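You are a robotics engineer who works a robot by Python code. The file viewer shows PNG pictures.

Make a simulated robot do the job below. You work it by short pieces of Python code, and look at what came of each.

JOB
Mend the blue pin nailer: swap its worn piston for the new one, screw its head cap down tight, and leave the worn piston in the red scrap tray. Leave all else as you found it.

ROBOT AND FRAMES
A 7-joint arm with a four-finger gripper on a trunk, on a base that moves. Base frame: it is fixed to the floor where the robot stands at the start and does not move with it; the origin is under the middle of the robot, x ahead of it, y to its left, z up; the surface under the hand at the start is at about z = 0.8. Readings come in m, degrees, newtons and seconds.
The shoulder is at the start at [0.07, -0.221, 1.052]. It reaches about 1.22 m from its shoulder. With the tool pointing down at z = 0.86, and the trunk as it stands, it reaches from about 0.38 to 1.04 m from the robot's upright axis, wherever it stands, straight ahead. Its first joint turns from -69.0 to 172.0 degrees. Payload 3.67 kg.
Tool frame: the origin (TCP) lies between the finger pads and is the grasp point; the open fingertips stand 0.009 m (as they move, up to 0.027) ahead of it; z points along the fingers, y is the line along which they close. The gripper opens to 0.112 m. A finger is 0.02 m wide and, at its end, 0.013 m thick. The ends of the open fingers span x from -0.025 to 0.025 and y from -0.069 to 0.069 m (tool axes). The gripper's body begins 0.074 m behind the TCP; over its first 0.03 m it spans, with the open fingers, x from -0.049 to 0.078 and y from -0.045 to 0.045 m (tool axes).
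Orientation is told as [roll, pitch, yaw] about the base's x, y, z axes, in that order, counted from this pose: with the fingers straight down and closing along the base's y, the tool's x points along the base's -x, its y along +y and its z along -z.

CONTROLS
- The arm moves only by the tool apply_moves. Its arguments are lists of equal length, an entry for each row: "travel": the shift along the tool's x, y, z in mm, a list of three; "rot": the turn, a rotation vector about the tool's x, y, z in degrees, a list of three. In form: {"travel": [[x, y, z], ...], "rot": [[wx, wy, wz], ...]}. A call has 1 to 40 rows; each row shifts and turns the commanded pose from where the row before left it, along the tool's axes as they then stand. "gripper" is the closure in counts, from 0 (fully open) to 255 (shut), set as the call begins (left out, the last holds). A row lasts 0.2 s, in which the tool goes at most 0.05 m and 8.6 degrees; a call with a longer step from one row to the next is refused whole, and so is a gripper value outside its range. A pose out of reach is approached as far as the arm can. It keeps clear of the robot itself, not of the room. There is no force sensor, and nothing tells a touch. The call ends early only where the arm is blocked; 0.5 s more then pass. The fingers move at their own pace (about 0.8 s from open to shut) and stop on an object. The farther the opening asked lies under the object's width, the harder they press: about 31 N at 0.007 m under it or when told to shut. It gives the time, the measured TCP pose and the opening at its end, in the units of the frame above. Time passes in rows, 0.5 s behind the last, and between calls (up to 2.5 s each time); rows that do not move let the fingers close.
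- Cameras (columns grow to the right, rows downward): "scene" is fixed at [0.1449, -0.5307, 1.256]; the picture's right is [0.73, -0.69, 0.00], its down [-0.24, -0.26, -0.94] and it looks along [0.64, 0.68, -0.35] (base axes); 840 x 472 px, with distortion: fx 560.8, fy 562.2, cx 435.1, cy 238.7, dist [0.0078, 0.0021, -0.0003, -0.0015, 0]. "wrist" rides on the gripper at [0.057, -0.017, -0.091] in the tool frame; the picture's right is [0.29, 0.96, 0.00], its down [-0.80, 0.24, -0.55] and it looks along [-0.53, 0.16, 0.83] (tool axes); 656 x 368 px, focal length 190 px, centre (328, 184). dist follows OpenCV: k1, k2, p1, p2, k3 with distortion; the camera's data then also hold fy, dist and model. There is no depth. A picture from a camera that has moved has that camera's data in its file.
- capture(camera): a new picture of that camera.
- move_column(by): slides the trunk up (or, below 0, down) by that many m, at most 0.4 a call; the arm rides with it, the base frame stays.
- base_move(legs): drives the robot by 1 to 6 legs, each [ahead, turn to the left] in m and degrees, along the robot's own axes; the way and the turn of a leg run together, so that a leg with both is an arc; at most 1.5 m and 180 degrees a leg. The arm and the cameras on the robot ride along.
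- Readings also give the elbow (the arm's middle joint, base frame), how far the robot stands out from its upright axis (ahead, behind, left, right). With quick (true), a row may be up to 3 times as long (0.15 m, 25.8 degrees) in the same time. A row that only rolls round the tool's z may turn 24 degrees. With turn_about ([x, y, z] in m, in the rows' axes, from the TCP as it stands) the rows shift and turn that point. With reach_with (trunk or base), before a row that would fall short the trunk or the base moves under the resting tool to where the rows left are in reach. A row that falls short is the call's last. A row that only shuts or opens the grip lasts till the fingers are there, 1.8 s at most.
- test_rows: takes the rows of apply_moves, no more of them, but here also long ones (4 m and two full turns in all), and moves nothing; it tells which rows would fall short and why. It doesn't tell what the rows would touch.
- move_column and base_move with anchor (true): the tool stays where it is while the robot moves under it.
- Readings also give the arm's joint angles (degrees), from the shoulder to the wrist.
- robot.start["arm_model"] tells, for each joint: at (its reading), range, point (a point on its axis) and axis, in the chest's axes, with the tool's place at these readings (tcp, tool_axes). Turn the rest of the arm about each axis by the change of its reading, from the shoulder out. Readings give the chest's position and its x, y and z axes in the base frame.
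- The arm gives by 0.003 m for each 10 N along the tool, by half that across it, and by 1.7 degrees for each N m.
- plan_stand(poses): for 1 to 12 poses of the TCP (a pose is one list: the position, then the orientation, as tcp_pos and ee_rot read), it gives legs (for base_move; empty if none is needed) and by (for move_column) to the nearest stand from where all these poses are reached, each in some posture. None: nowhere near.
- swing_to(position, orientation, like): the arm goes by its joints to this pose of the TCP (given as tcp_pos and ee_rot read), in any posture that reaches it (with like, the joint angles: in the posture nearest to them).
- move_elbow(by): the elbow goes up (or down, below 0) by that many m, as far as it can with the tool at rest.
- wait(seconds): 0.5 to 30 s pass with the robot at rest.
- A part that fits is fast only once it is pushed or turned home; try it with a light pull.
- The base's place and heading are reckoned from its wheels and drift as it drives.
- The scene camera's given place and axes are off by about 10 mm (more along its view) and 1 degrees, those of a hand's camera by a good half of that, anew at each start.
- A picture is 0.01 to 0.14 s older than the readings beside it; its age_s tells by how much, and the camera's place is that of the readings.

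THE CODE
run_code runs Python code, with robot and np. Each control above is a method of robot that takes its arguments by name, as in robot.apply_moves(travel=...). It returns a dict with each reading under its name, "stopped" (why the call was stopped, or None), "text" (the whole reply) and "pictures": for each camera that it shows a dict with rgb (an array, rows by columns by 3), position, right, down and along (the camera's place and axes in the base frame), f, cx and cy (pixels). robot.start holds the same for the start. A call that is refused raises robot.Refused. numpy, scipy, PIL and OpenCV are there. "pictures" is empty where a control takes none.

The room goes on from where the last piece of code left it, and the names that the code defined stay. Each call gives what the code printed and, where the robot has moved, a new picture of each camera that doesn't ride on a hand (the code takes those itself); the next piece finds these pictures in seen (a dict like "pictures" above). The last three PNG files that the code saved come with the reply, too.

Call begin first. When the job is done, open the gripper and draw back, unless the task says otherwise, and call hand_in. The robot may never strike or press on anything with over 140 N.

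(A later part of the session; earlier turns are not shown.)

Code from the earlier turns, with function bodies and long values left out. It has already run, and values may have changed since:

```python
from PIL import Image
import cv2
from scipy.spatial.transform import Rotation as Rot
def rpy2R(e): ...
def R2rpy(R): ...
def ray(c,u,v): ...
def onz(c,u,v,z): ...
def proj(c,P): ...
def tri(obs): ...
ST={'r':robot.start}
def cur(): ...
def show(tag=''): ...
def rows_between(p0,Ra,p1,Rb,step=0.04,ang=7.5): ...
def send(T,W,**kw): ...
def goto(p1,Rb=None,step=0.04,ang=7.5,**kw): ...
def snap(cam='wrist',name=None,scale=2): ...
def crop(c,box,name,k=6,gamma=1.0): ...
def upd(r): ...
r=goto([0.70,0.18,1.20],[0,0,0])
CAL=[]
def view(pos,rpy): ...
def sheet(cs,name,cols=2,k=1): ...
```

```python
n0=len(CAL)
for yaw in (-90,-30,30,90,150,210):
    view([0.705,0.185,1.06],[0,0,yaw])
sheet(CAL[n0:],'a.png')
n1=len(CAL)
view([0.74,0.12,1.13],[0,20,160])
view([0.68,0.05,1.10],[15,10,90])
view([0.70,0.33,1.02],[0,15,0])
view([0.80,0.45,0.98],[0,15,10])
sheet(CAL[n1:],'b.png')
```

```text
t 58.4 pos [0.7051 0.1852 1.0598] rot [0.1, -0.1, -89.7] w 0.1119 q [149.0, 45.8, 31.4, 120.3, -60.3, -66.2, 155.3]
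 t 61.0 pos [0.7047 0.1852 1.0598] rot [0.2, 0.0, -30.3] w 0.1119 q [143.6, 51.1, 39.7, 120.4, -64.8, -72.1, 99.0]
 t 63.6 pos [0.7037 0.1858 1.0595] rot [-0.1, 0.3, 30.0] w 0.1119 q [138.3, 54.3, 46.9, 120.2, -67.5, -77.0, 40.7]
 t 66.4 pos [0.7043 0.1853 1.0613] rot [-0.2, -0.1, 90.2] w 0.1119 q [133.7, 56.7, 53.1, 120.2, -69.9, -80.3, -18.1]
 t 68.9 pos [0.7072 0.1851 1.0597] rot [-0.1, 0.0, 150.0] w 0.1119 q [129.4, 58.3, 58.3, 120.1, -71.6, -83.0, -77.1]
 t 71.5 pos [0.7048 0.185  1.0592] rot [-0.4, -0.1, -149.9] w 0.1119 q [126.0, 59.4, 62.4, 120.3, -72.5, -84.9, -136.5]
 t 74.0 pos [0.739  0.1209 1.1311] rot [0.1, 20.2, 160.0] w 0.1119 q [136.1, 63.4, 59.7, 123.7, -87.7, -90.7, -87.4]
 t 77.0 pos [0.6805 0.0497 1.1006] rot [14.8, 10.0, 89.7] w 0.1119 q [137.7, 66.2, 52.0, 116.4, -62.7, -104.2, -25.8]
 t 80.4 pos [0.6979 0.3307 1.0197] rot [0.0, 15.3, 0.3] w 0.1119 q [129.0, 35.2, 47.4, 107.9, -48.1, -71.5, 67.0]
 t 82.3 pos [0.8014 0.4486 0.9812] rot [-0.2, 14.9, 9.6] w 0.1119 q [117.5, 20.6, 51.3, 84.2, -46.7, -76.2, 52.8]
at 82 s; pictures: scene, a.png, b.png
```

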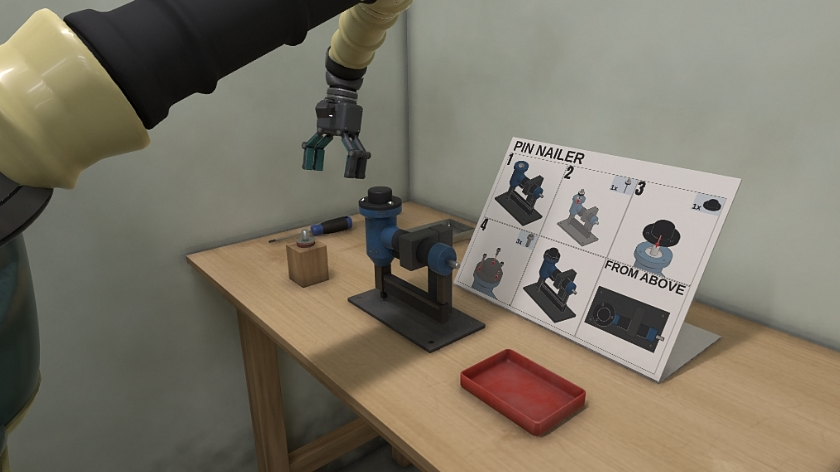

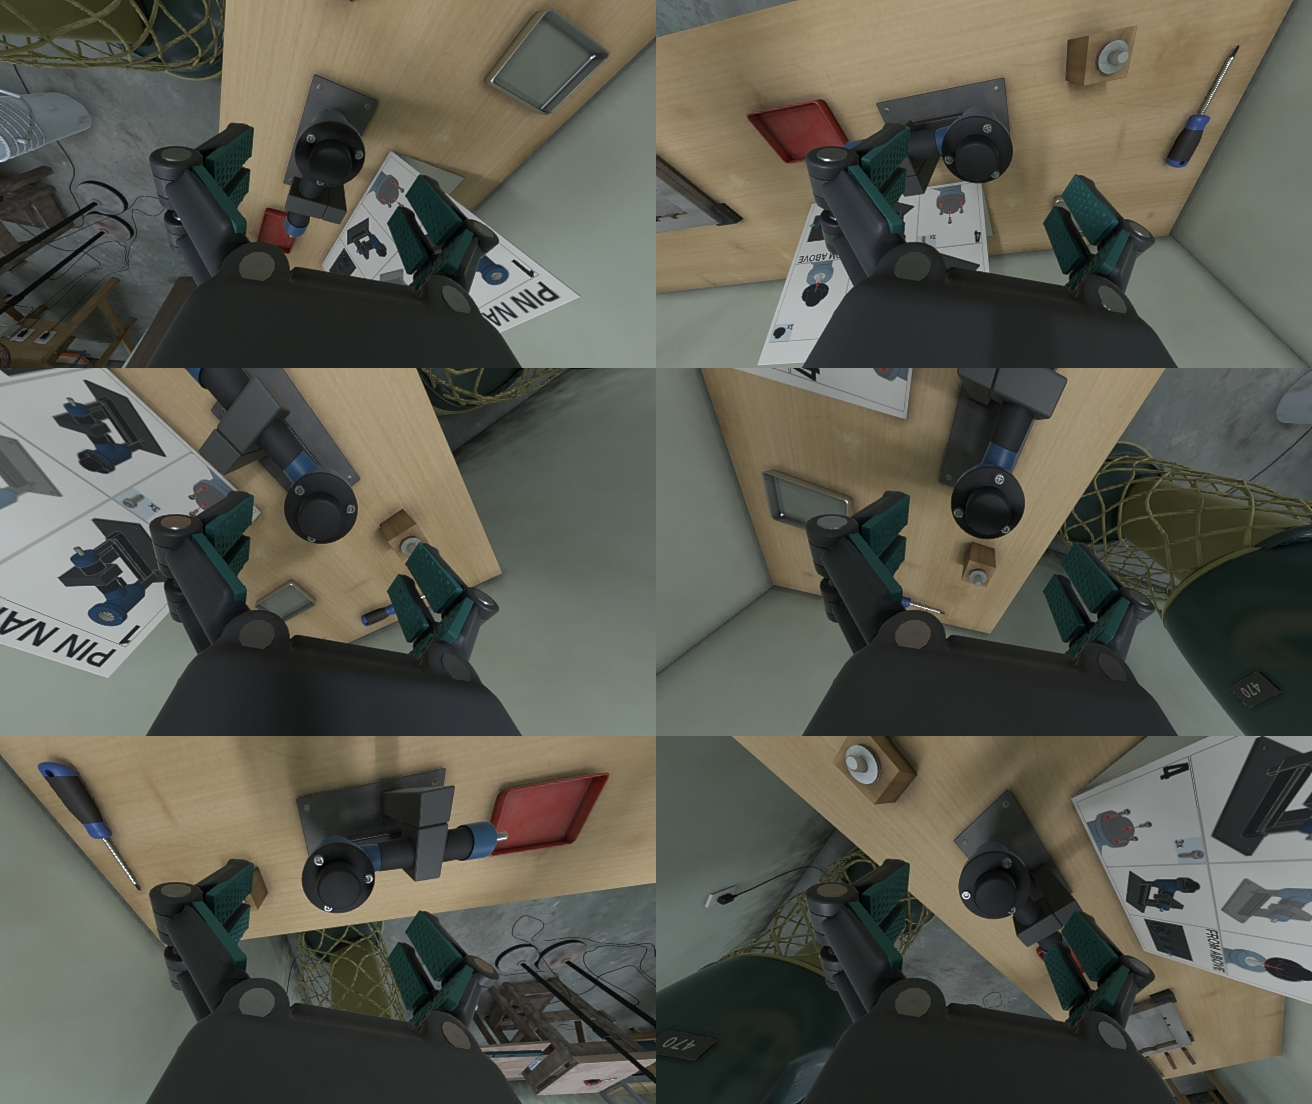

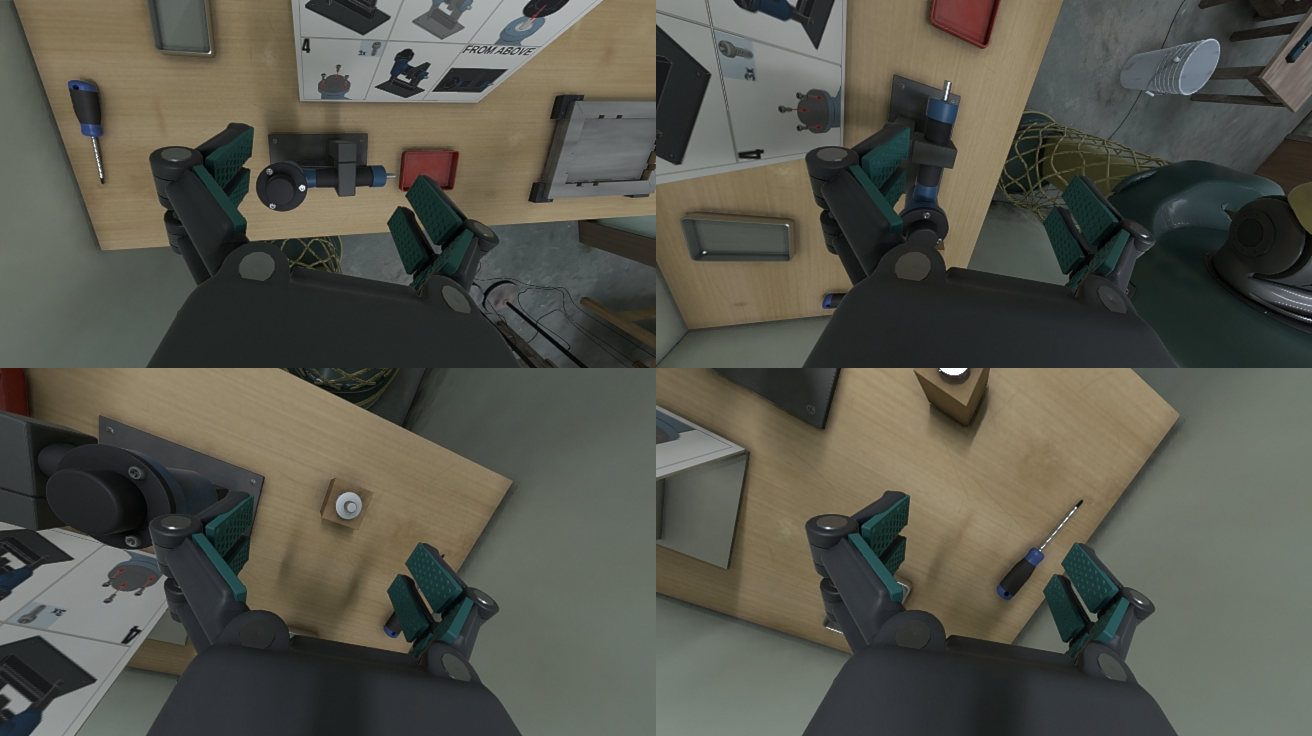

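```python
from scipy.optimize import least_squares
from scipy.sparse import lil_matrix
def camRt(c): return np.stack([c['right'],c['down'],c['along']],1),np.array(c['position'])
Xs=[]
for c in CAL:
    Rc,tc=camRt(c); Xs.append(np.r_[c['R'].T@(tc-c['tcp']),Rot.from_matrix(c['R'].T@Rc).as_rotvec()])
Xs=np.array(Xs);print(Xs.mean(0),Xs.std(0))
X0=Xs.mean(0)
gm=np.full((368,656),255,np.uint8)
poly=np.array([(140,368),(185,285),(162,250),(158,200),(145,150),(190,140),(228,118),(258,120),(256,235),(295,260),(405,275),(383,222),(400,190),(420,168),(465,215),(503,232),(478,290),(528,368)])
cv2.fillPoly(gm,[poly],0)
K0=np.array([[189.5,0,328],[0,189.5,184],[0,0,1.]])
sift=cv2.SIFT_create(contrastThreshold=0.012)
def feats(c,plane):
    O,U,V,nu,nv,res=plane
    Rc,tc=camRt(c)
    H=K0@Rc.T@np.stack([U*res,V*res,O-tc],1)
    g=cv2.cvtColor(c['rgb'],cv2.COLOR_RGB2GRAY)
    im=cv2.warpPerspective(g,H,(nu,nv),flags=cv2.INTER_CUBIC|cv2.WARP_INVERSE_MAP)
    m=cv2.warpPerspective(gm,H,(nu,nv),flags=cv2.INTER_NEAREST|cv2.WARP_INVERSE_MAP)
    uu,vv=np.meshgrid(np.arange(nu),np.arange(nv));m[(H[2,0]*uu+H[2,1]*vv+H[2,2])<0.03]=0
    m=cv2.erode(m,np.ones((9,9),np.uint8))
    return im,m,H
tabp=(np.array([0.55,-0.35,0.8]),np.array([1.,0,0]),np.array([0,1.,0]),400,700,0.0015)
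ims=[feats(c,tabp)[0] for c in CAL]
sheet([np.dstack([i]*3) for i in ims[:8]],'a.png',cols=4)
# card plane
print(tri([(CAL[0],299,154),(CAL[10],300,101)]),tri([(CAL[0],110,93),(CAL[10],478,103)]),tri([(CAL[3],66,307),(CAL[6],107,309),(CAL[4],580,297)]))
```

```text
[ 0.0576 -0.017  -0.0921 -0.5044 -0.3754  1.2396] [0.001  0.0009 0.0006 0.0014 0.0016 0.0013]
(array([0.8308, 0.1449, 0.8538]), [6.6, 6.6]) (array([ 0.8028, -0.1959,  0.8753]), [3.7, 3.7]) (array([0.9506, 0.146 , 1.0709]), [7.7, 3.1, 5.0])
at 82 s; pictures: a.png
```

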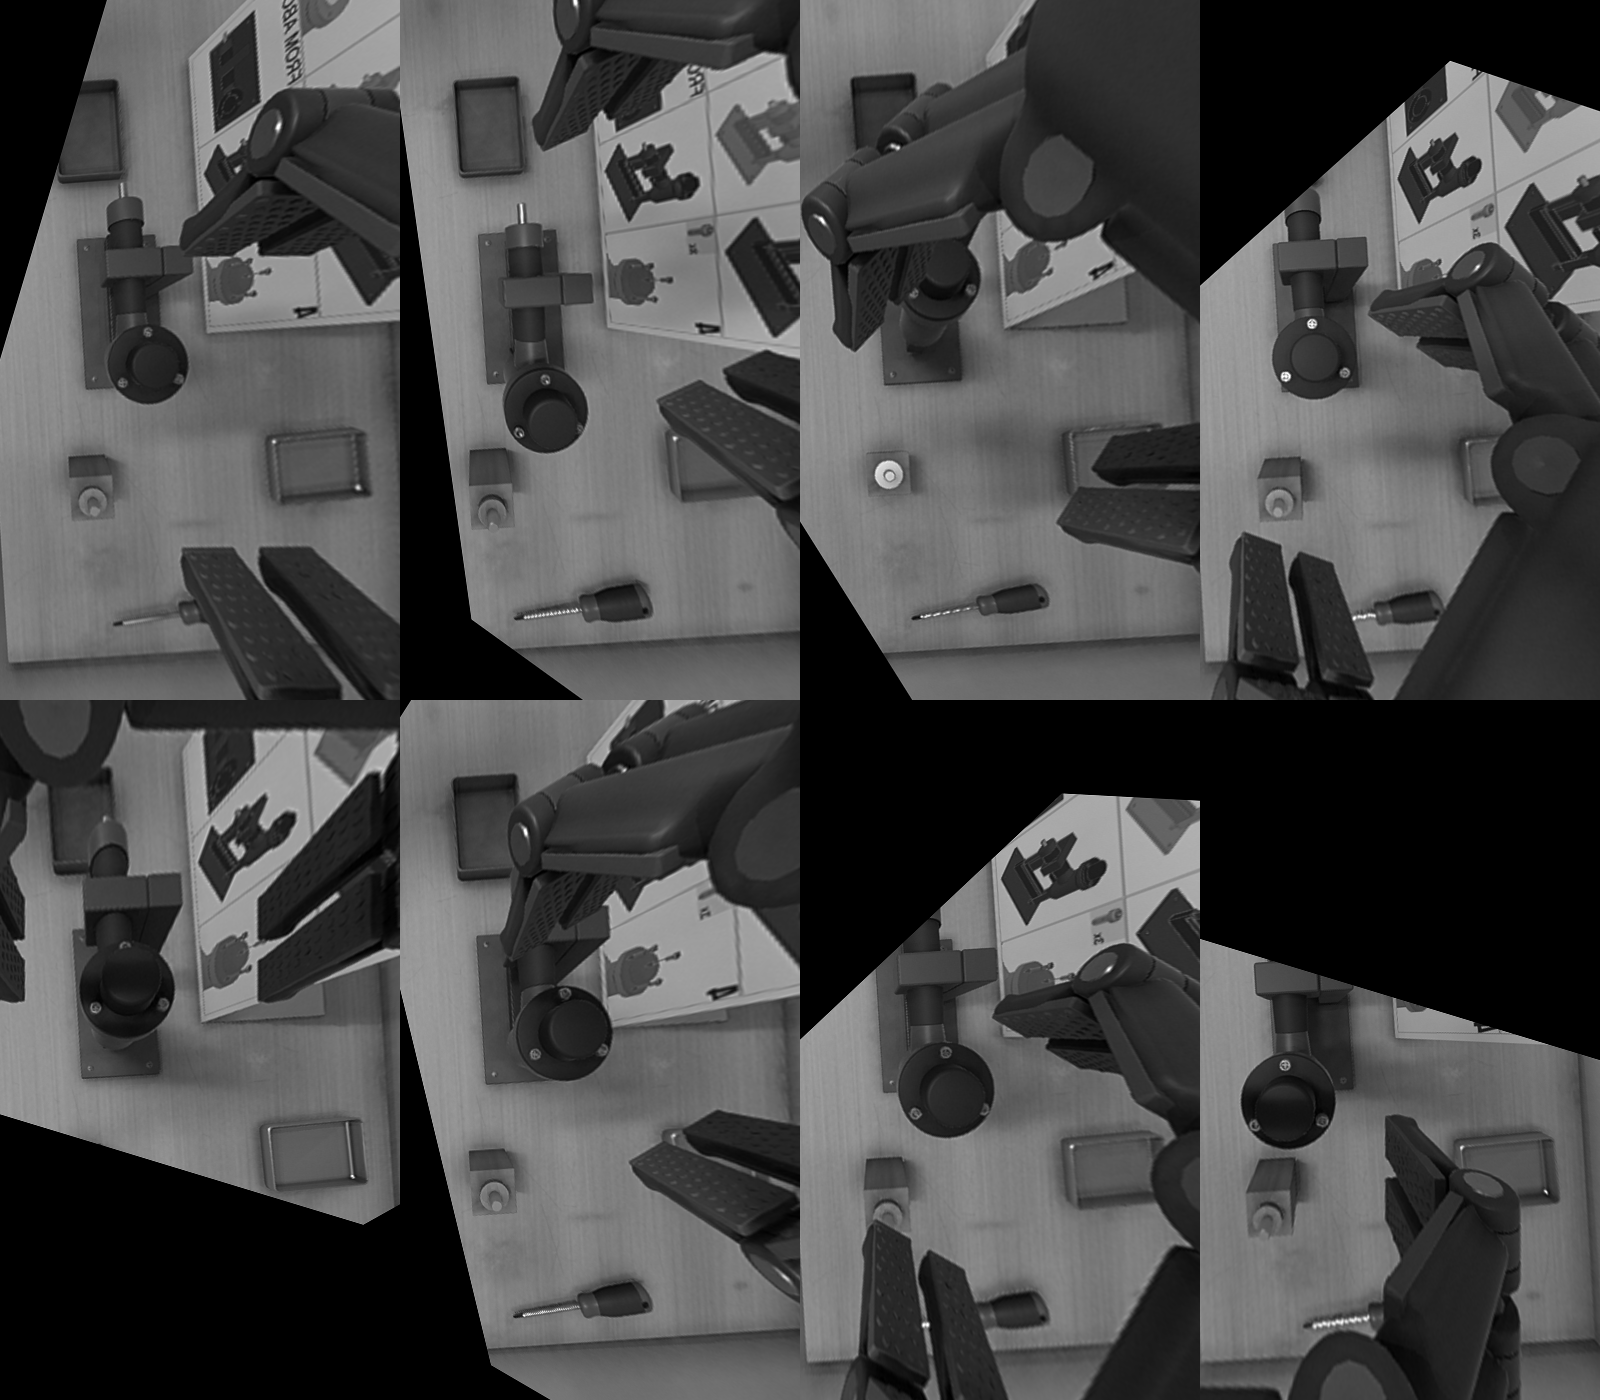

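```python
Vc=np.array([0.12,0,0.25]);Vc/=np.linalg.norm(Vc)
cardp=(np.array([0.80,-0.30,0.78]),np.array([0,1.,0]),Vc,480,360,0.001)
capp=(np.array([0.63,0.10,0.985]),np.array([1.,0,0]),np.array([0,1.,0]),300,300,0.0005)
def getF(cs,planes):
    F=[]
    for c in cs:
        fl=[]
        for pl in planes:
            im,m,H=feats(c,pl)
            kp,de=sift.detectAndCompute(im,m)
            if de is None or len(kp)<2: fl.append(None);continue
            xy=np.array([k.pt for k in kp])-0.25;h=(H@np.c_[xy,np.ones(len(xy))].T).T
            fl.append((xy,h[:,:2]/h[:,2:],de,np.array([k.size for k in kp]),np.array([k.angle for k in kp])))
        F.append(fl)
    return F
def tracks(F,planes,gate):
    par={}
    def find(a):
        while par.setdefault(a,a)!=a: a=par[a]
        return a
    bf=cv2.BFMatcher()
    for p_ in range(len(planes)):
        for i in range(len(F)):
            for j in range(i+1,len(F)):
                A,B=F[i][p_],F[j][p_]
                if A is None or B is None: continue
                for m,n in bf.knnMatch(A[2],B[2],k=2):
                    a,b=m.queryIdx,m.trainIdx
                    if m.distance<0.7*n.distance and np.linalg.norm(A[0][a]-B[0][b])*planes[p_][5]<gate and abs((A[4][a]-B[4][b]+180)%360-180)<20 and A[3][a]<14:
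                        par[find((p_,i,a))]=find((p_,j,b))
    G={}
    for k in list(par): G.setdefault(find(k),[]).append(k)
    T=[]
    for g in G.values():
        if len(g)>=3 and len({x[1] for x in g})==len(g): T.append((g[0][0],[(i,*F[i][p_][1][a]) for p_,i,a in g]))
    return T
planes=[tabp,cardp]
F=getF(CAL,planes);TR=tracks(F,planes,0.03)
print(len(TR),[sum(t[0]==k for t in TR) for k in range(2)],np.bincount([o[0] for t in TR for o in t[1]]))
X0R=Rot.from_rotvec(X0[3:]).as_matrix()
def toolpose(c):
    # tool pose implied by the picture's camera data
    Rc,tc=camRt(c);u,_,vt=np.linalg.svd(Rc);Rc=u@vt
    Rt=Rc@X0R.T; return tc-Rt@X0[:3],Rt
def BA(cs,TR,src='cam',sp=0.0007,sr=0.0015,fitf=True):
    n=len(cs)
    if src=='cam': TP=[toolpose(c) for c in cs]
    elif src=='tcp': TP=[(c['tcp'],c['R']) for c in cs]
    tp=np.array([t[0] for t in TP]);tR=np.array([t[1] for t in TP])
    P0=np.array([tri([(cs[i],u,v) for i,u,v in t[1]])[0] for t in TR])
    ob=np.array([(k,i,u,v) for k,t in enumerate(TR) for i,u,v in t[1]]);ki=ob[:,0].astype(int);ci=ob[:,1].astype(int)
    def res(x):
        dt=x[:3];dR=Rot.from_rotvec(x[3:6]).as_matrix();f=189.5+x[6]*100;cx=328+x[7]*100;cy=184+x[8]*100
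        D=x[9:9+6*n].reshape(n,6);P=x[9+6*n:].reshape(-1,3)
        Rt=Rot.from_rotvec(D[:,3:]).as_matrix()@tR;pt=tp+D[:,:3]
        Rc=Rt@X0R@dR;tc=pt+Rt@(X0[:3]+dt)
        q=np.einsum('nji,nj->ni',Rc[ci],P[ki]-tc[ci])
        e=np.c_[q[:,0]/q[:,2]*f+cx-ob[:,2],q[:,1]/q[:,2]*f+cy-ob[:,3]]/0.3
        return np.r_[e.ravel(),(D/np.r_[[sp]*3,[sr]*3]).ravel()*0.7,x[6]/(0.03 if fitf else 1e-5),x[7:9]/0.01]
    x=np.r_[np.zeros(9+6*n),P0.ravel()]
    Sp=lil_matrix((2*len(ob)+6*n+3,len(x)),dtype=int)
    for m in range(len(ob)):
        for rr in (2*m,2*m+1):
            Sp[rr,:9]=1;Sp[rr,9+6*ci[m]:15+6*ci[m]]=1;Sp[rr,9+6*n+3*ki[m]:12+6*n+3*ki[m]]=1
    for m in range(6*n): Sp[2*len(ob)+m,9+m]=1
    for m in range(3): Sp[2*len(ob)+6*n+m,6+m]=1
    from scipy.optimize._numdiff import approx_derivative,group_columns
    from scipy.sparse import diags,identity
    from scipy.sparse.linalg import spsolve
    grp=group_columns(Sp)
    for it in range(30):
        e=res(x);J=approx_derivative(res,x,sparsity=(Sp,grp),abs_step=1e-7,method='2-point')
        en=np.linalg.norm(e[:2*len(ob)].reshape(-1,2),axis=1);sc=max(1.5,20*0.6**it)
        w=np.r_[np.repeat(1/(1+(en/sc)**2),2),np.ones(6*n+3)]
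        A=(J.T@diags(w)@J);x=x-spsolve((A+identity(len(x))*10).tocsc(),J.T@(w*e))
    e=res(x);en=np.linalg.norm(e[:2*len(ob)].reshape(-1,2),axis=1)*0.3
    cov=np.linalg.inv((A+identity(len(x))*1e-3).toarray())
    print(src,'med px',np.median(en).round(3),'dt',x[:3]*1000,'+-',np.sqrt(np.diag(cov))[:3]*1000,'dR',np.degrees(x[3:6]),'f,c',x[6:9]*100)
    D=x[9:9+6*n].reshape(n,6);print(' pose dev',D[:,:3].std(0)*1000,np.degrees(D[:,3:].std(0)))
    return x,D,x[9+6*n:].reshape(-1,3),en
for src in('cam','tcp'):
    x,D,P,en=BA(CAL,TR,src)
    print(np.percentile(P[[t[0]==0 for t in TR],2],[10,25,50,75,90]))
```

```text
394 [149, 245] [141 199  54 173 110 146 152  19  32 161 211  69  79  27]
cam med px 0.154 dt [ 13.7618  -6.7074 -14.2064] +- [0.492  0.4143 2.1364] dR [-0.0411  0.1143 -0.1901] f,c [ 0.0792 -0.3762 -0.3792]
 pose dev [0.4243 0.415  0.6814] [0.0674 0.03   0.042 ]
[0.8009 0.8021 0.8145 0.8515 0.8712]
tcp med px 0.15 dt [ 13.566   -6.6754 -12.4595] +- [0.4917 0.4139 2.1366] dR [-0.032   0.0478 -0.073 ] f,c [ 0.0816 -0.3861 -0.4068]
 pose dev [0.6527 0.5503 0.5887] [0.0529 0.051  0.0411]
[0.7995 0.8006 0.8126 0.8497 0.8693]
at 82 s; pictures: none, as the robot has not moved
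```

```python
def toolcam(dt,dR,f=189.5,cx=328,cy=184):
    Rc=X0R@Rot.from_rotvec(dR).as_matrix()
    return dict(position=X0[:3]+dt,right=Rc[:,0],down=Rc[:,1],along=Rc[:,2],f=f,cx=cx,cy=cy)
tcA=toolcam(np.zeros(3),np.zeros(3));tcB=toolcam(x[:3],x[3:6],189.5+100*x[6],328+100*x[7],184+100*x[8])
pts=np.array([[xx,yy,0.009] for xx in(0.025,0.005,-0.005,-0.025) for yy in(-0.056,0.056)])
k=4
im=np.array(crop(CAL[13],(180,100,500,300),None,k,0.7))
for tc_,col in((tcA,(255,0,0)),(tcB,(0,0,255))):
    for u,v in proj(tc_,pts): cv2.circle(im,(int((u+.5-180)*k),int((v+.5-100)*k)),4,col,-1)
Image.fromarray(im).save('a.png')
```

```text
at 82 s; pictures: a.png
```

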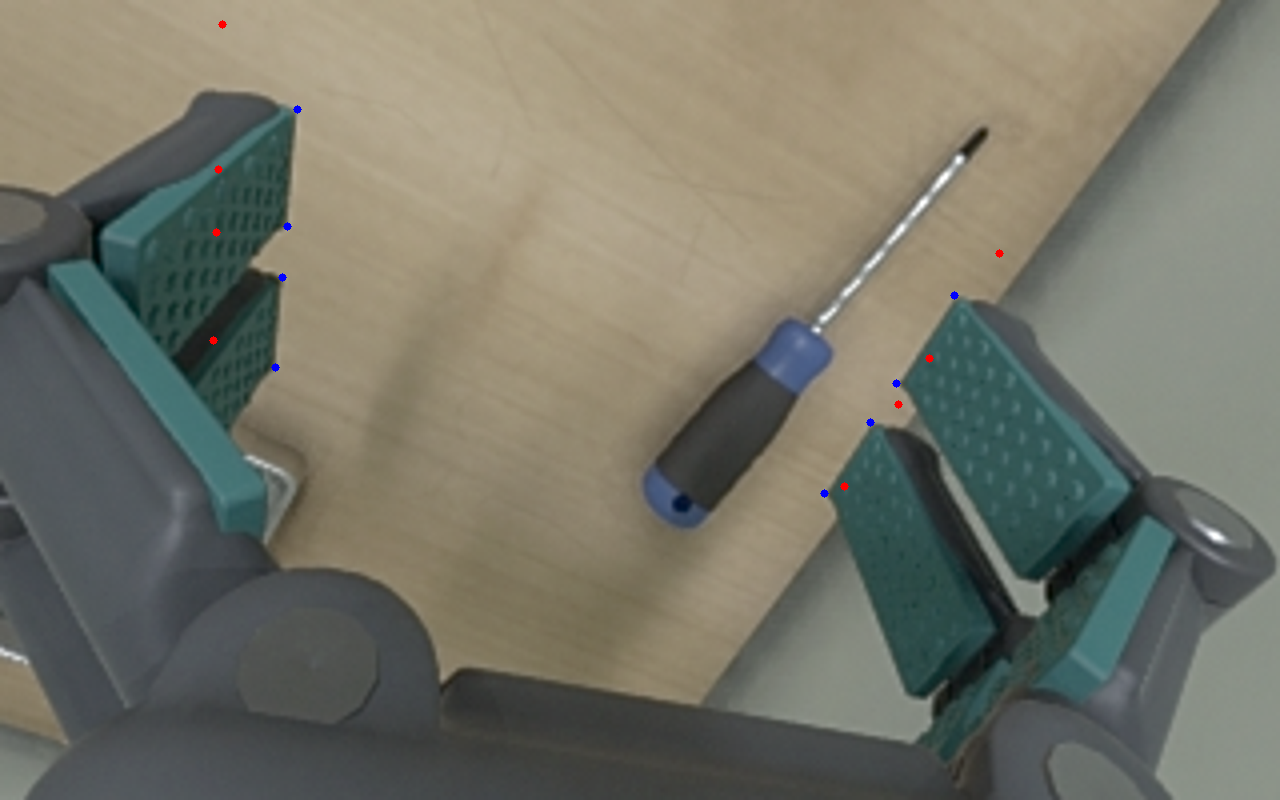

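```python
def avgpose(c):
    p1,R1=toolpose(c);Rm=Rot.from_matrix([R1,c['R']]).mean().as_matrix();return (p1+c['tcp'])/2,Rm
_tp=toolpose
toolpose_raw=_tp
def toolpose(c):
    p1,R1=toolpose_raw(c);return (p1+c['tcp'])/2,Rot.from_matrix([R1,c['R']]).mean().as_matrix()
x,D,P,en=BA(CAL,TR,'cam',sp=0.0005,sr=0.001)
TC=toolcam(x[:3],x[3:6],189.5+100*x[6],328+100*x[7],184+100*x[8]);print(TC)
def mkcam(c,pt,Rt):
    return dict(rgb=c['rgb'],position=pt+Rt@TC['position'],right=Rt@TC['right'],down=Rt@TC['down'],along=Rt@TC['along'],f=TC['f'],cx=TC['cx'],cy=TC['cy'],pt=pt,Rt=Rt,id=c['id'])
def cal(c): return mkcam(c,*toolpose(c))
CC=[]
for c,d in zip(CAL,D):
    pt,Rt=toolpose(c);CC.append(mkcam(c,pt+d[:3],Rot.from_rotvec(d[3:]).as_matrix()@Rt))
def ortho(c,cx_,cy_,z,half,res,gamma=0.8,grid=None):
    # top view: right = -y, down = -x (as seen from the robot)
    n=int(2*half/res);Rc,tc=camRt(c)
    K=np.array([[c['f'],0,c['cx']],[0,c.get('fy',c['f']),c['cy']],[0,0,1]])
    O=np.array([cx_+half,cy_+half,z])
    H=K@Rc.T@np.stack([np.array([0,-res,0]),np.array([-res,0,0]),O-tc],1)
    im=cv2.warpPerspective(c['rgb'],H,(n,n),flags=cv2.INTER_CUBIC|cv2.WARP_INVERSE_MAP)
    im=(255*(im/255.)**gamma).astype(np.uint8)
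    if grid:
        for a in np.arange(np.ceil((cx_-half)/grid),(cx_+half)/grid):
            for b in np.arange(np.ceil((cy_-half)/grid),(cy_+half)/grid):
                cv2.drawMarker(im,(int(round((O[1]-b*grid)/res)),int(round((O[0]-a*grid)/res))),(255,255,0),cv2.MARKER_CROSS,5,1)
    return im
sheet([ortho(CC[i],0.70,0.18,1.0,0.05,0.00025,grid=0.01) for i in (3,4,5,6,7,8,9,12,1)],'a.png',cols=3)
```

```text
cam med px 0.152 dt [ 13.6951  -6.7162 -13.3114] +- [0.3899 0.33   1.5766] dR [-0.0374  0.0817 -0.1336] f,c [ 0.0843 -0.3821 -0.4099]
 pose dev [0.3433 0.2908 0.5466] [0.039  0.0261 0.0254]
{'position': array([ 0.0713, -0.0237, -0.1054]), 'right': array([0.2905, 0.9569, 0.0003]), 'down': array([-0.7959,  0.2418, -0.5551]), 'along': array([-0.5312,  0.161 ,  0.8318]), 'f': np.float64(189.5842996435257), 'cx': np.float64(327.61788436188226), 'cy': np.float64(183.59008220529395)}
at 82 s; pictures: a.png
```

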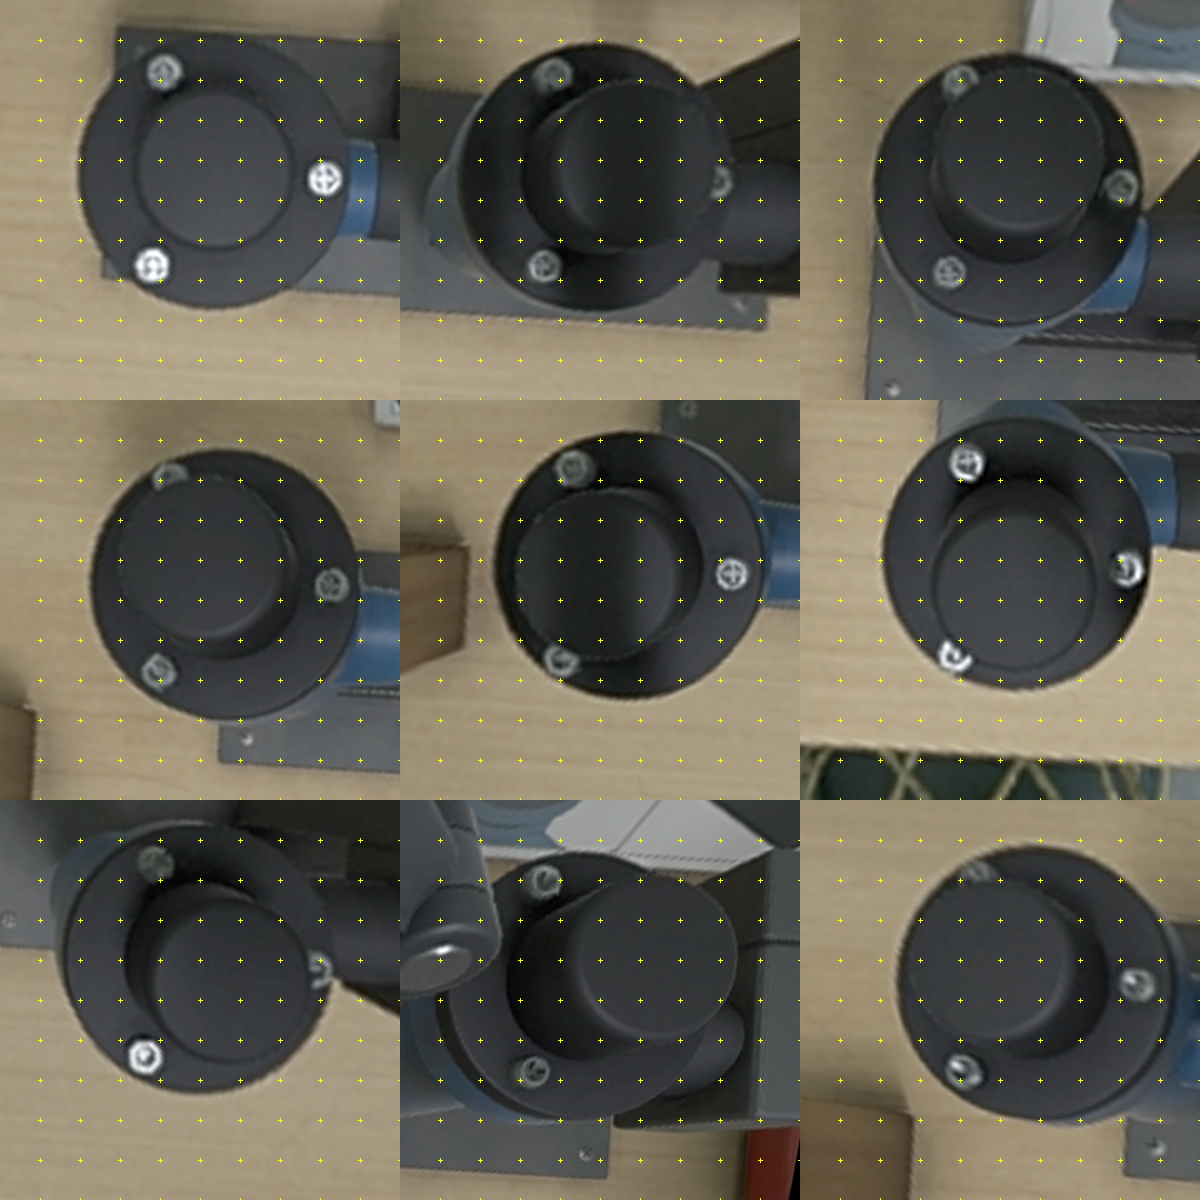

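```python
def otri(picks,cx_,cy_,z,half,res,cs=None):
    cs=cs or CC
    return tri([(cs[i],*proj(cs[i],np.array([cx_+half-v*res,cy_+half-u*res,z]))) for i,(u,v) in picks.items()])
pa=(0.70,0.18,1.0,0.05,0.00025)
sA=otri({3:(164,72),4:(152,76),7:(174,68),8:(167,64),9:(155,63),12:(143,82)},*pa)
sB=otri({3:(325,179),5:(322,187),6:(332,185),7:(332,174),8:(327,168),1:(337,184)},*pa)
sC=otri({3:(152,265),4:(144,267),5:(149,272),6:(158,271),9:(146,256),12:(133,271),1:(164,271)},*pa)
print(sA,sB,sC,sep='\n');cen=(sA[0]+sB[0]+sC[0])/3;print(cen,[np.linalg.norm(s_[0]-cen) for s_ in(sA,sB,sC)])
print('dome top',otri({3:(215,171),4:(248,166),5:(221,149),6:(201,156),7:(195,179),8:(215,192),9:(232,180),12:(254,158),1:(190,158)},*pa))
print('flange',otri({3:(214,173),4:(195,176),5:(208,188),6:(224,184),7:(231,165),8:(217,155),9:(198,158)},*pa))
tb=[t[0]==0 for t in TR];Pt=P[tb];Pt=Pt[abs(Pt[:,2]-0.8)<0.006];print(len(Pt),np.median(Pt[:,2]),np.linalg.lstsq(np.c_[Pt[:,:2]-[0.75,0.2],np.ones(len(Pt))],Pt[:,2],rcond=None)[0])
sheet([ortho(CC[i],0.81,0.56,0.812,0.12,0.0004,grid=0.02) for i in (13,2,8,5)],'a.png',cols=2)
sheet([ortho(CC[i],0.68,0.36,0.88,0.05,0.00025,grid=0.01) for i in (12,2,5,9,7,0)],'b.png',cols=3)
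sheet([ortho(CC[i],0.82,0.2,0.8,0.5,0.00125,grid=0.1) for i in (1,10)],'c.png',cols=2)
```

```text
(array([0.7329, 0.1892, 0.9936]), [0.1, 0.2, 0.2, 0.7, 0.5, 0.2])
(array([0.7056, 0.1478, 0.9945]), [0.2, 0.1, 0.3, 0.3, 0.3, 0.2])
(array([0.6834, 0.1923, 0.9946]), [0.1, 0.3, 0.4, 0.3, 0.5, 0.2, 0.2])
[0.7073 0.1764 0.9942] [np.float64(0.028670220876045927), np.float64(0.028670588032056375), np.float64(0.028668115556906557)]
dome top (array([0.7071, 0.1762, 1.0111]), [0.4, 2.1, 0.4, 0.3, 0.6, 0.4, 1.2, 1.1, 0.2])
flange (array([0.7074, 0.1764, 0.9894]), [0.2, 0.3, 0.2, 0.4, 0.5, 0.5, 0.3])
59 0.8008060388271898 [-0.0028 -0.0003  0.801 ]
at 82 s; pictures: a.png, b.png, c.png
```

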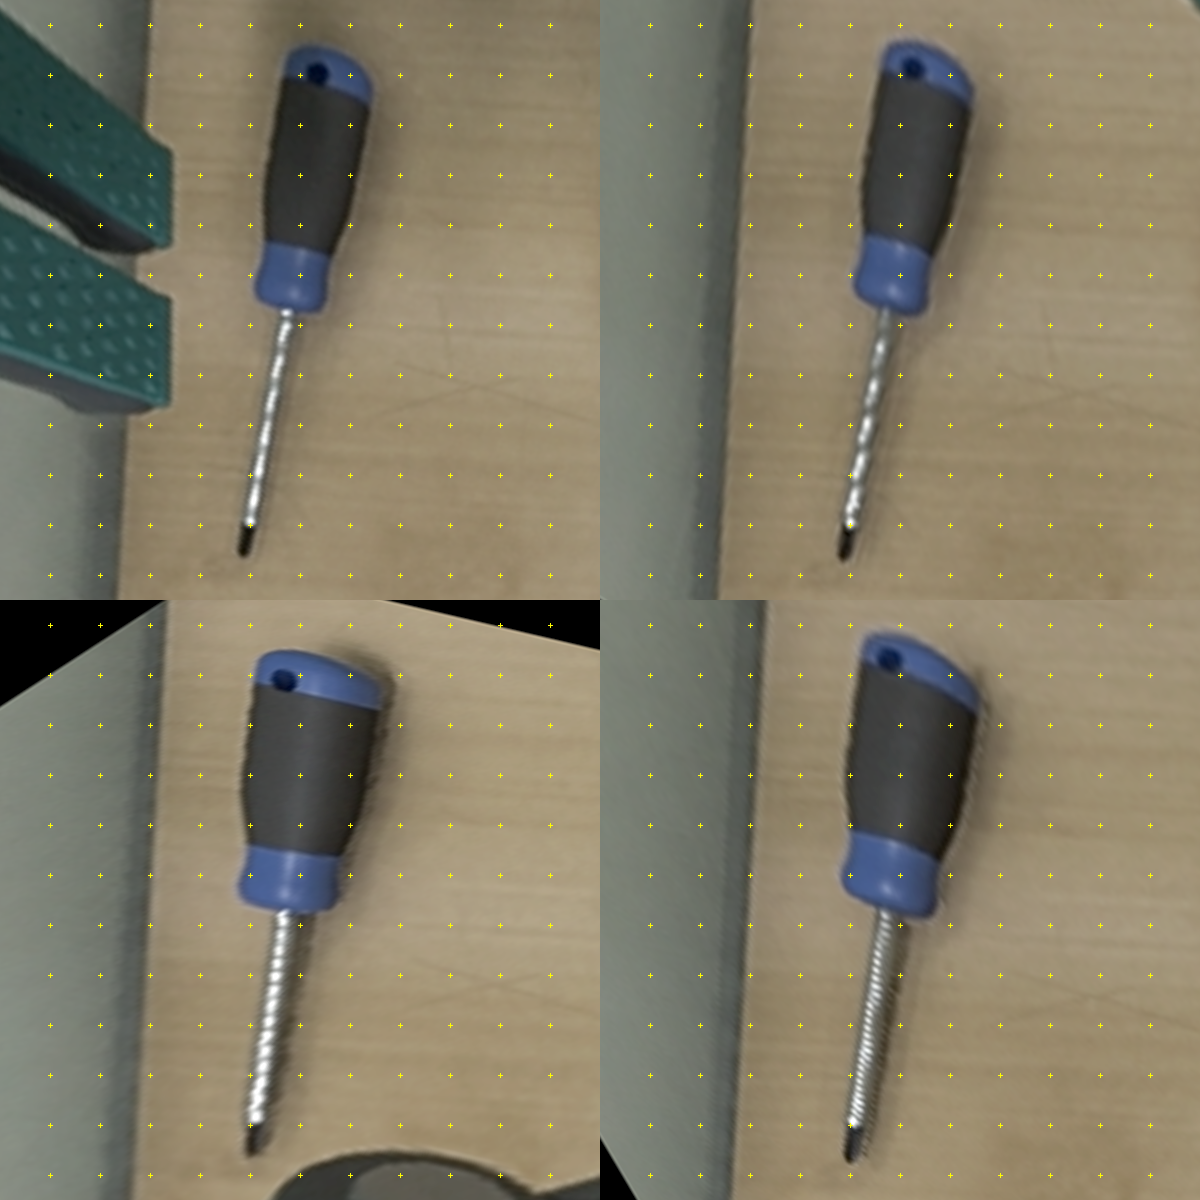

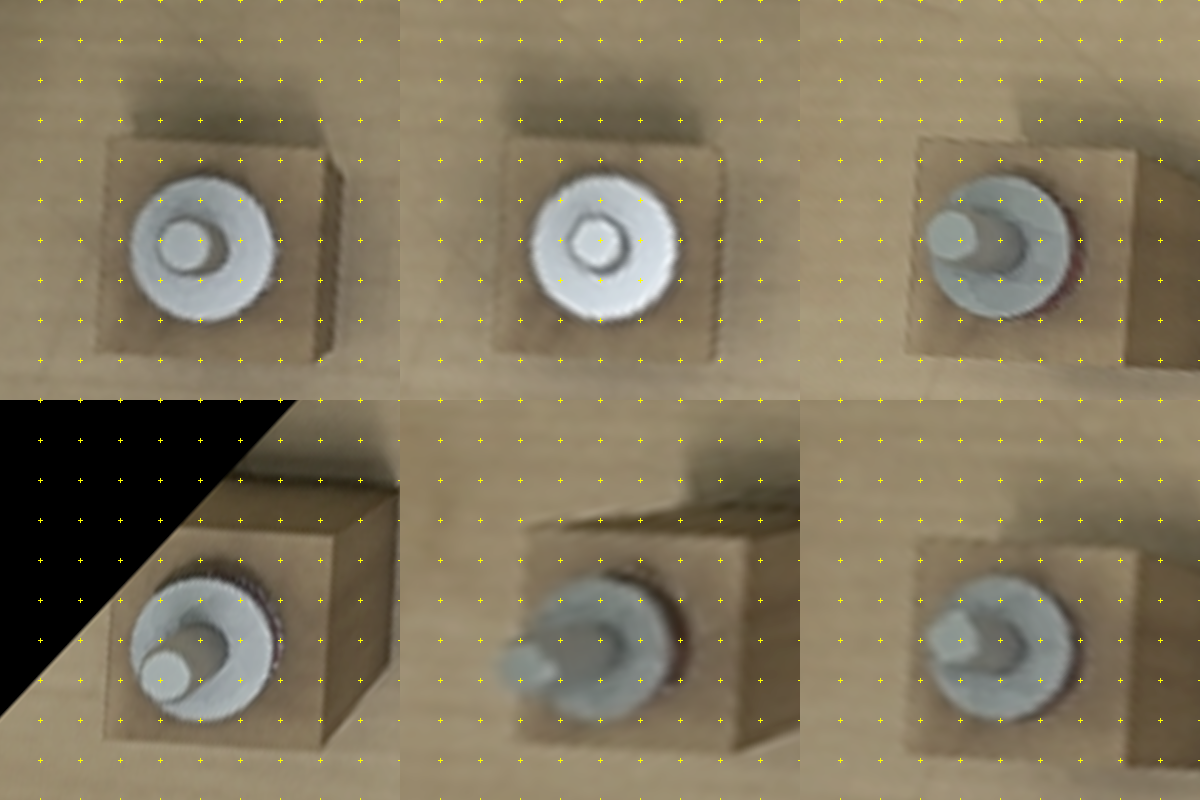

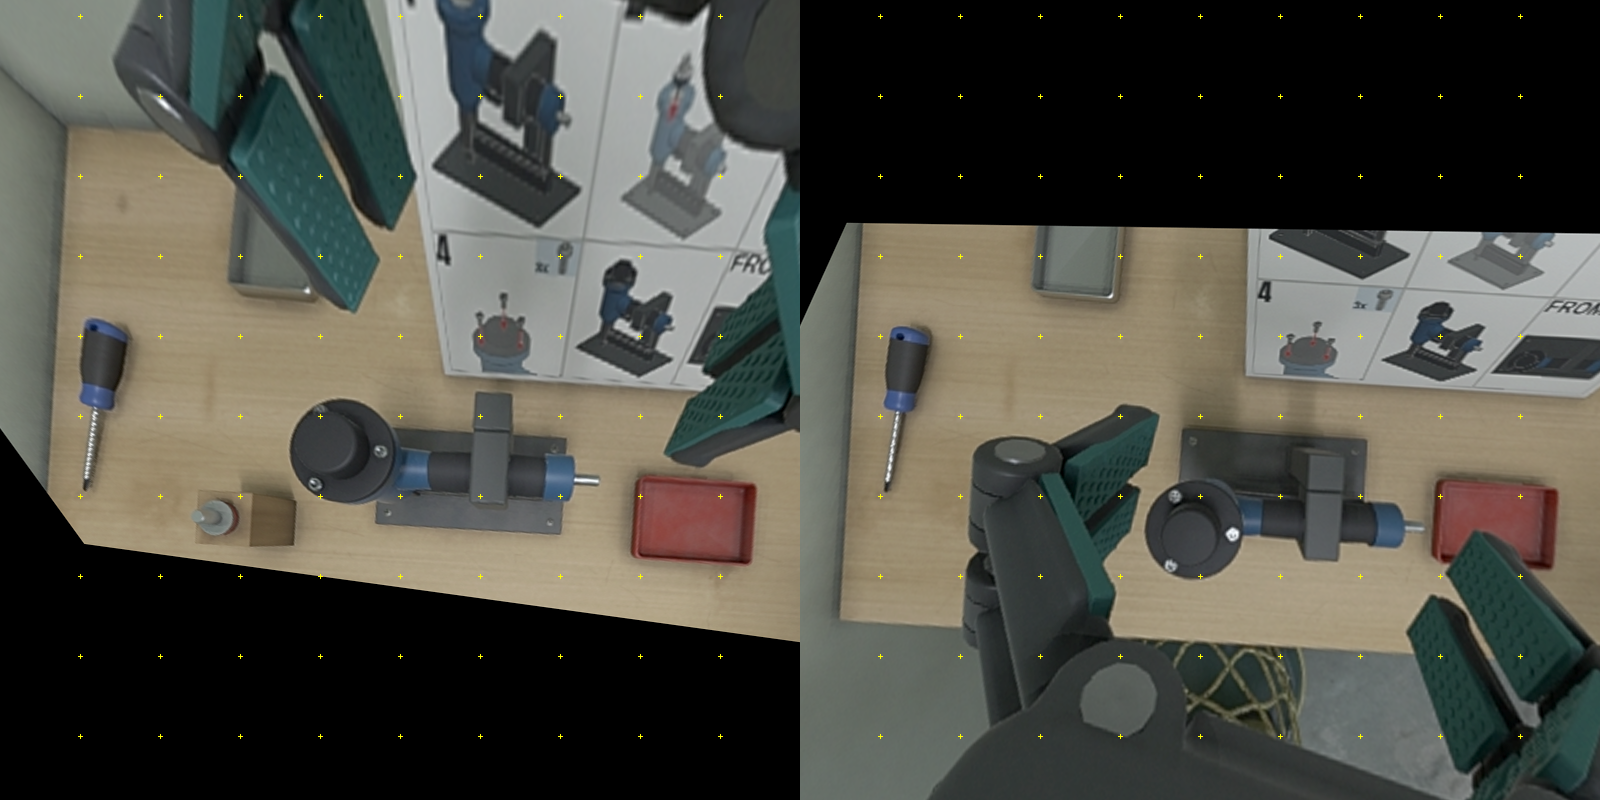

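```python
SCR={'A':sA[0].copy(),'B':sB[0].copy(),'C':sC[0].copy()};CEN=np.array([0.7073,0.1764])
pb=(0.68,0.36,0.88,0.05,0.00025)
kn=otri({12:(183,245),2:(196,242),5:(152,236),9:(166,276),7:(128,266),0:(154,238)},*pb);print('knob top',kn)
print('disc',otri({12:(202,249),2:(204,247),5:(200,247),9:(203,248),7:(199,248),0:(201,247)},*pb))
print('block corner',otri({12:(324,148),5:(337,152),9:(333,137),7:(347,140),0:(339,150)},*pb))
pd=(0.81,0.56,0.812,0.12,0.0004)
print('tip',otri({13:(243,557),2:(244,560),8:(251,555),5:(250,561)},*pd))
print('hole',otri({13:(317,74),2:(312,69),8:(284,82),5:(289,59)},*pd))
print('shaft root',otri({13:(288,312),2:(287,311),8:(287,311),5:(288,311)},*pd))
goto([0.80,0.35,1.12],[0,10,10])
goto([0.78,0.18,1.12],[0,10,0]);show()
goto([0.775,0.165,1.02],[0,0,0]) if False else None
c=snap(name='a.png')
goto([0.76,0.0,1.14],[0,-10,-10]);show()
c=snap()
cc=cal(c)
# card plane from the map
Pc=P[[t[0]==1 for t in TR]];Pc=Pc[Pc[:,0]>0.83]
m=np.median(Pc,0);sel=np.ones(len(Pc),bool)
for it in range(6):
    m=Pc[sel].mean(0);nrm=np.linalg.svd(Pc[sel]-m)[2][2];d=(Pc-m)@nrm;sel=abs(d)<max(0.0015,2*np.median(abs(d)))
print(m,nrm,sel.sum())
Uc=np.cross(nrm,[0,0,1]);Uc/=np.linalg.norm(Uc);Uc*=-np.sign(Uc[1]);Vd=np.cross(nrm,Uc);Vd*=-np.sign(Vd[2])
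CARD=(m,Uc,Vd)
def cardview(c,res=0.0004):
    Rc,tc=camRt(c);K=np.array([[c['f'],0,c['cx']],[0,c.get('fy',c['f']),c['cy']],[0,0,1]])
    O=m_O;H=K@Rc.T@np.stack([Uc*res,Vd*res,O-tc],1)
    return cv2.warpPerspective(c['rgb'],H,(int(0.45/res),int(0.33/res)),flags=cv2.INTER_CUBIC|cv2.WARP_INVERSE_MAP)
m_O=m-Uc*((m[1]-0.16)/Uc[1])-Vd*((m[2]-1.085)/Vd[2])
sheet([cardview(cc),cardview(CC[11])],'b.png',cols=1)
```

```text
knob top (array([0.6681, 0.3592, 0.901 ]), [0.4, 0.4, 0.2, 0.2, 0.4, 0.2])
disc (array([0.6681, 0.3591, 0.8812]), [0.4, 0.2, 0.2, 0.4, 0.2, 0.0])
block corner (array([0.694 , 0.3296, 0.8711]), [0.3, 0.1, 0.1, 0.1, 0.3])
tip (array([0.7066, 0.5855, 0.807 ]), [0.4, 0.1, 0.3, 0.1])
hole (array([0.8907, 0.5441, 0.8319]), [0.3, 0.4, 0.2, 0.2])
shaft root (array([0.8054, 0.5648, 0.8122]), [0.3, 0.2, 0.2, 0.2])
 t 85.1 pos [0.7786 0.1822 1.1202] rot [-0.2, 10.3, -0.1] w 0.1119 q [138.7, 47.5, 44.4, 102.5, -52.6, -84.6, 55.9]
 t 87.2 pos [ 0.761  -0.002   1.1404] rot [0.1, -10.5, -10.2] w 0.1119 q [156.2, 71.6, 38.4, 116.1, -78.4, -89.7, 64.2]
[ 0.8935 -0.0276  0.9007] [-0.8646  0.0554  0.4993] 217
at 87 s; pictures: scene, a.png, b.png
```

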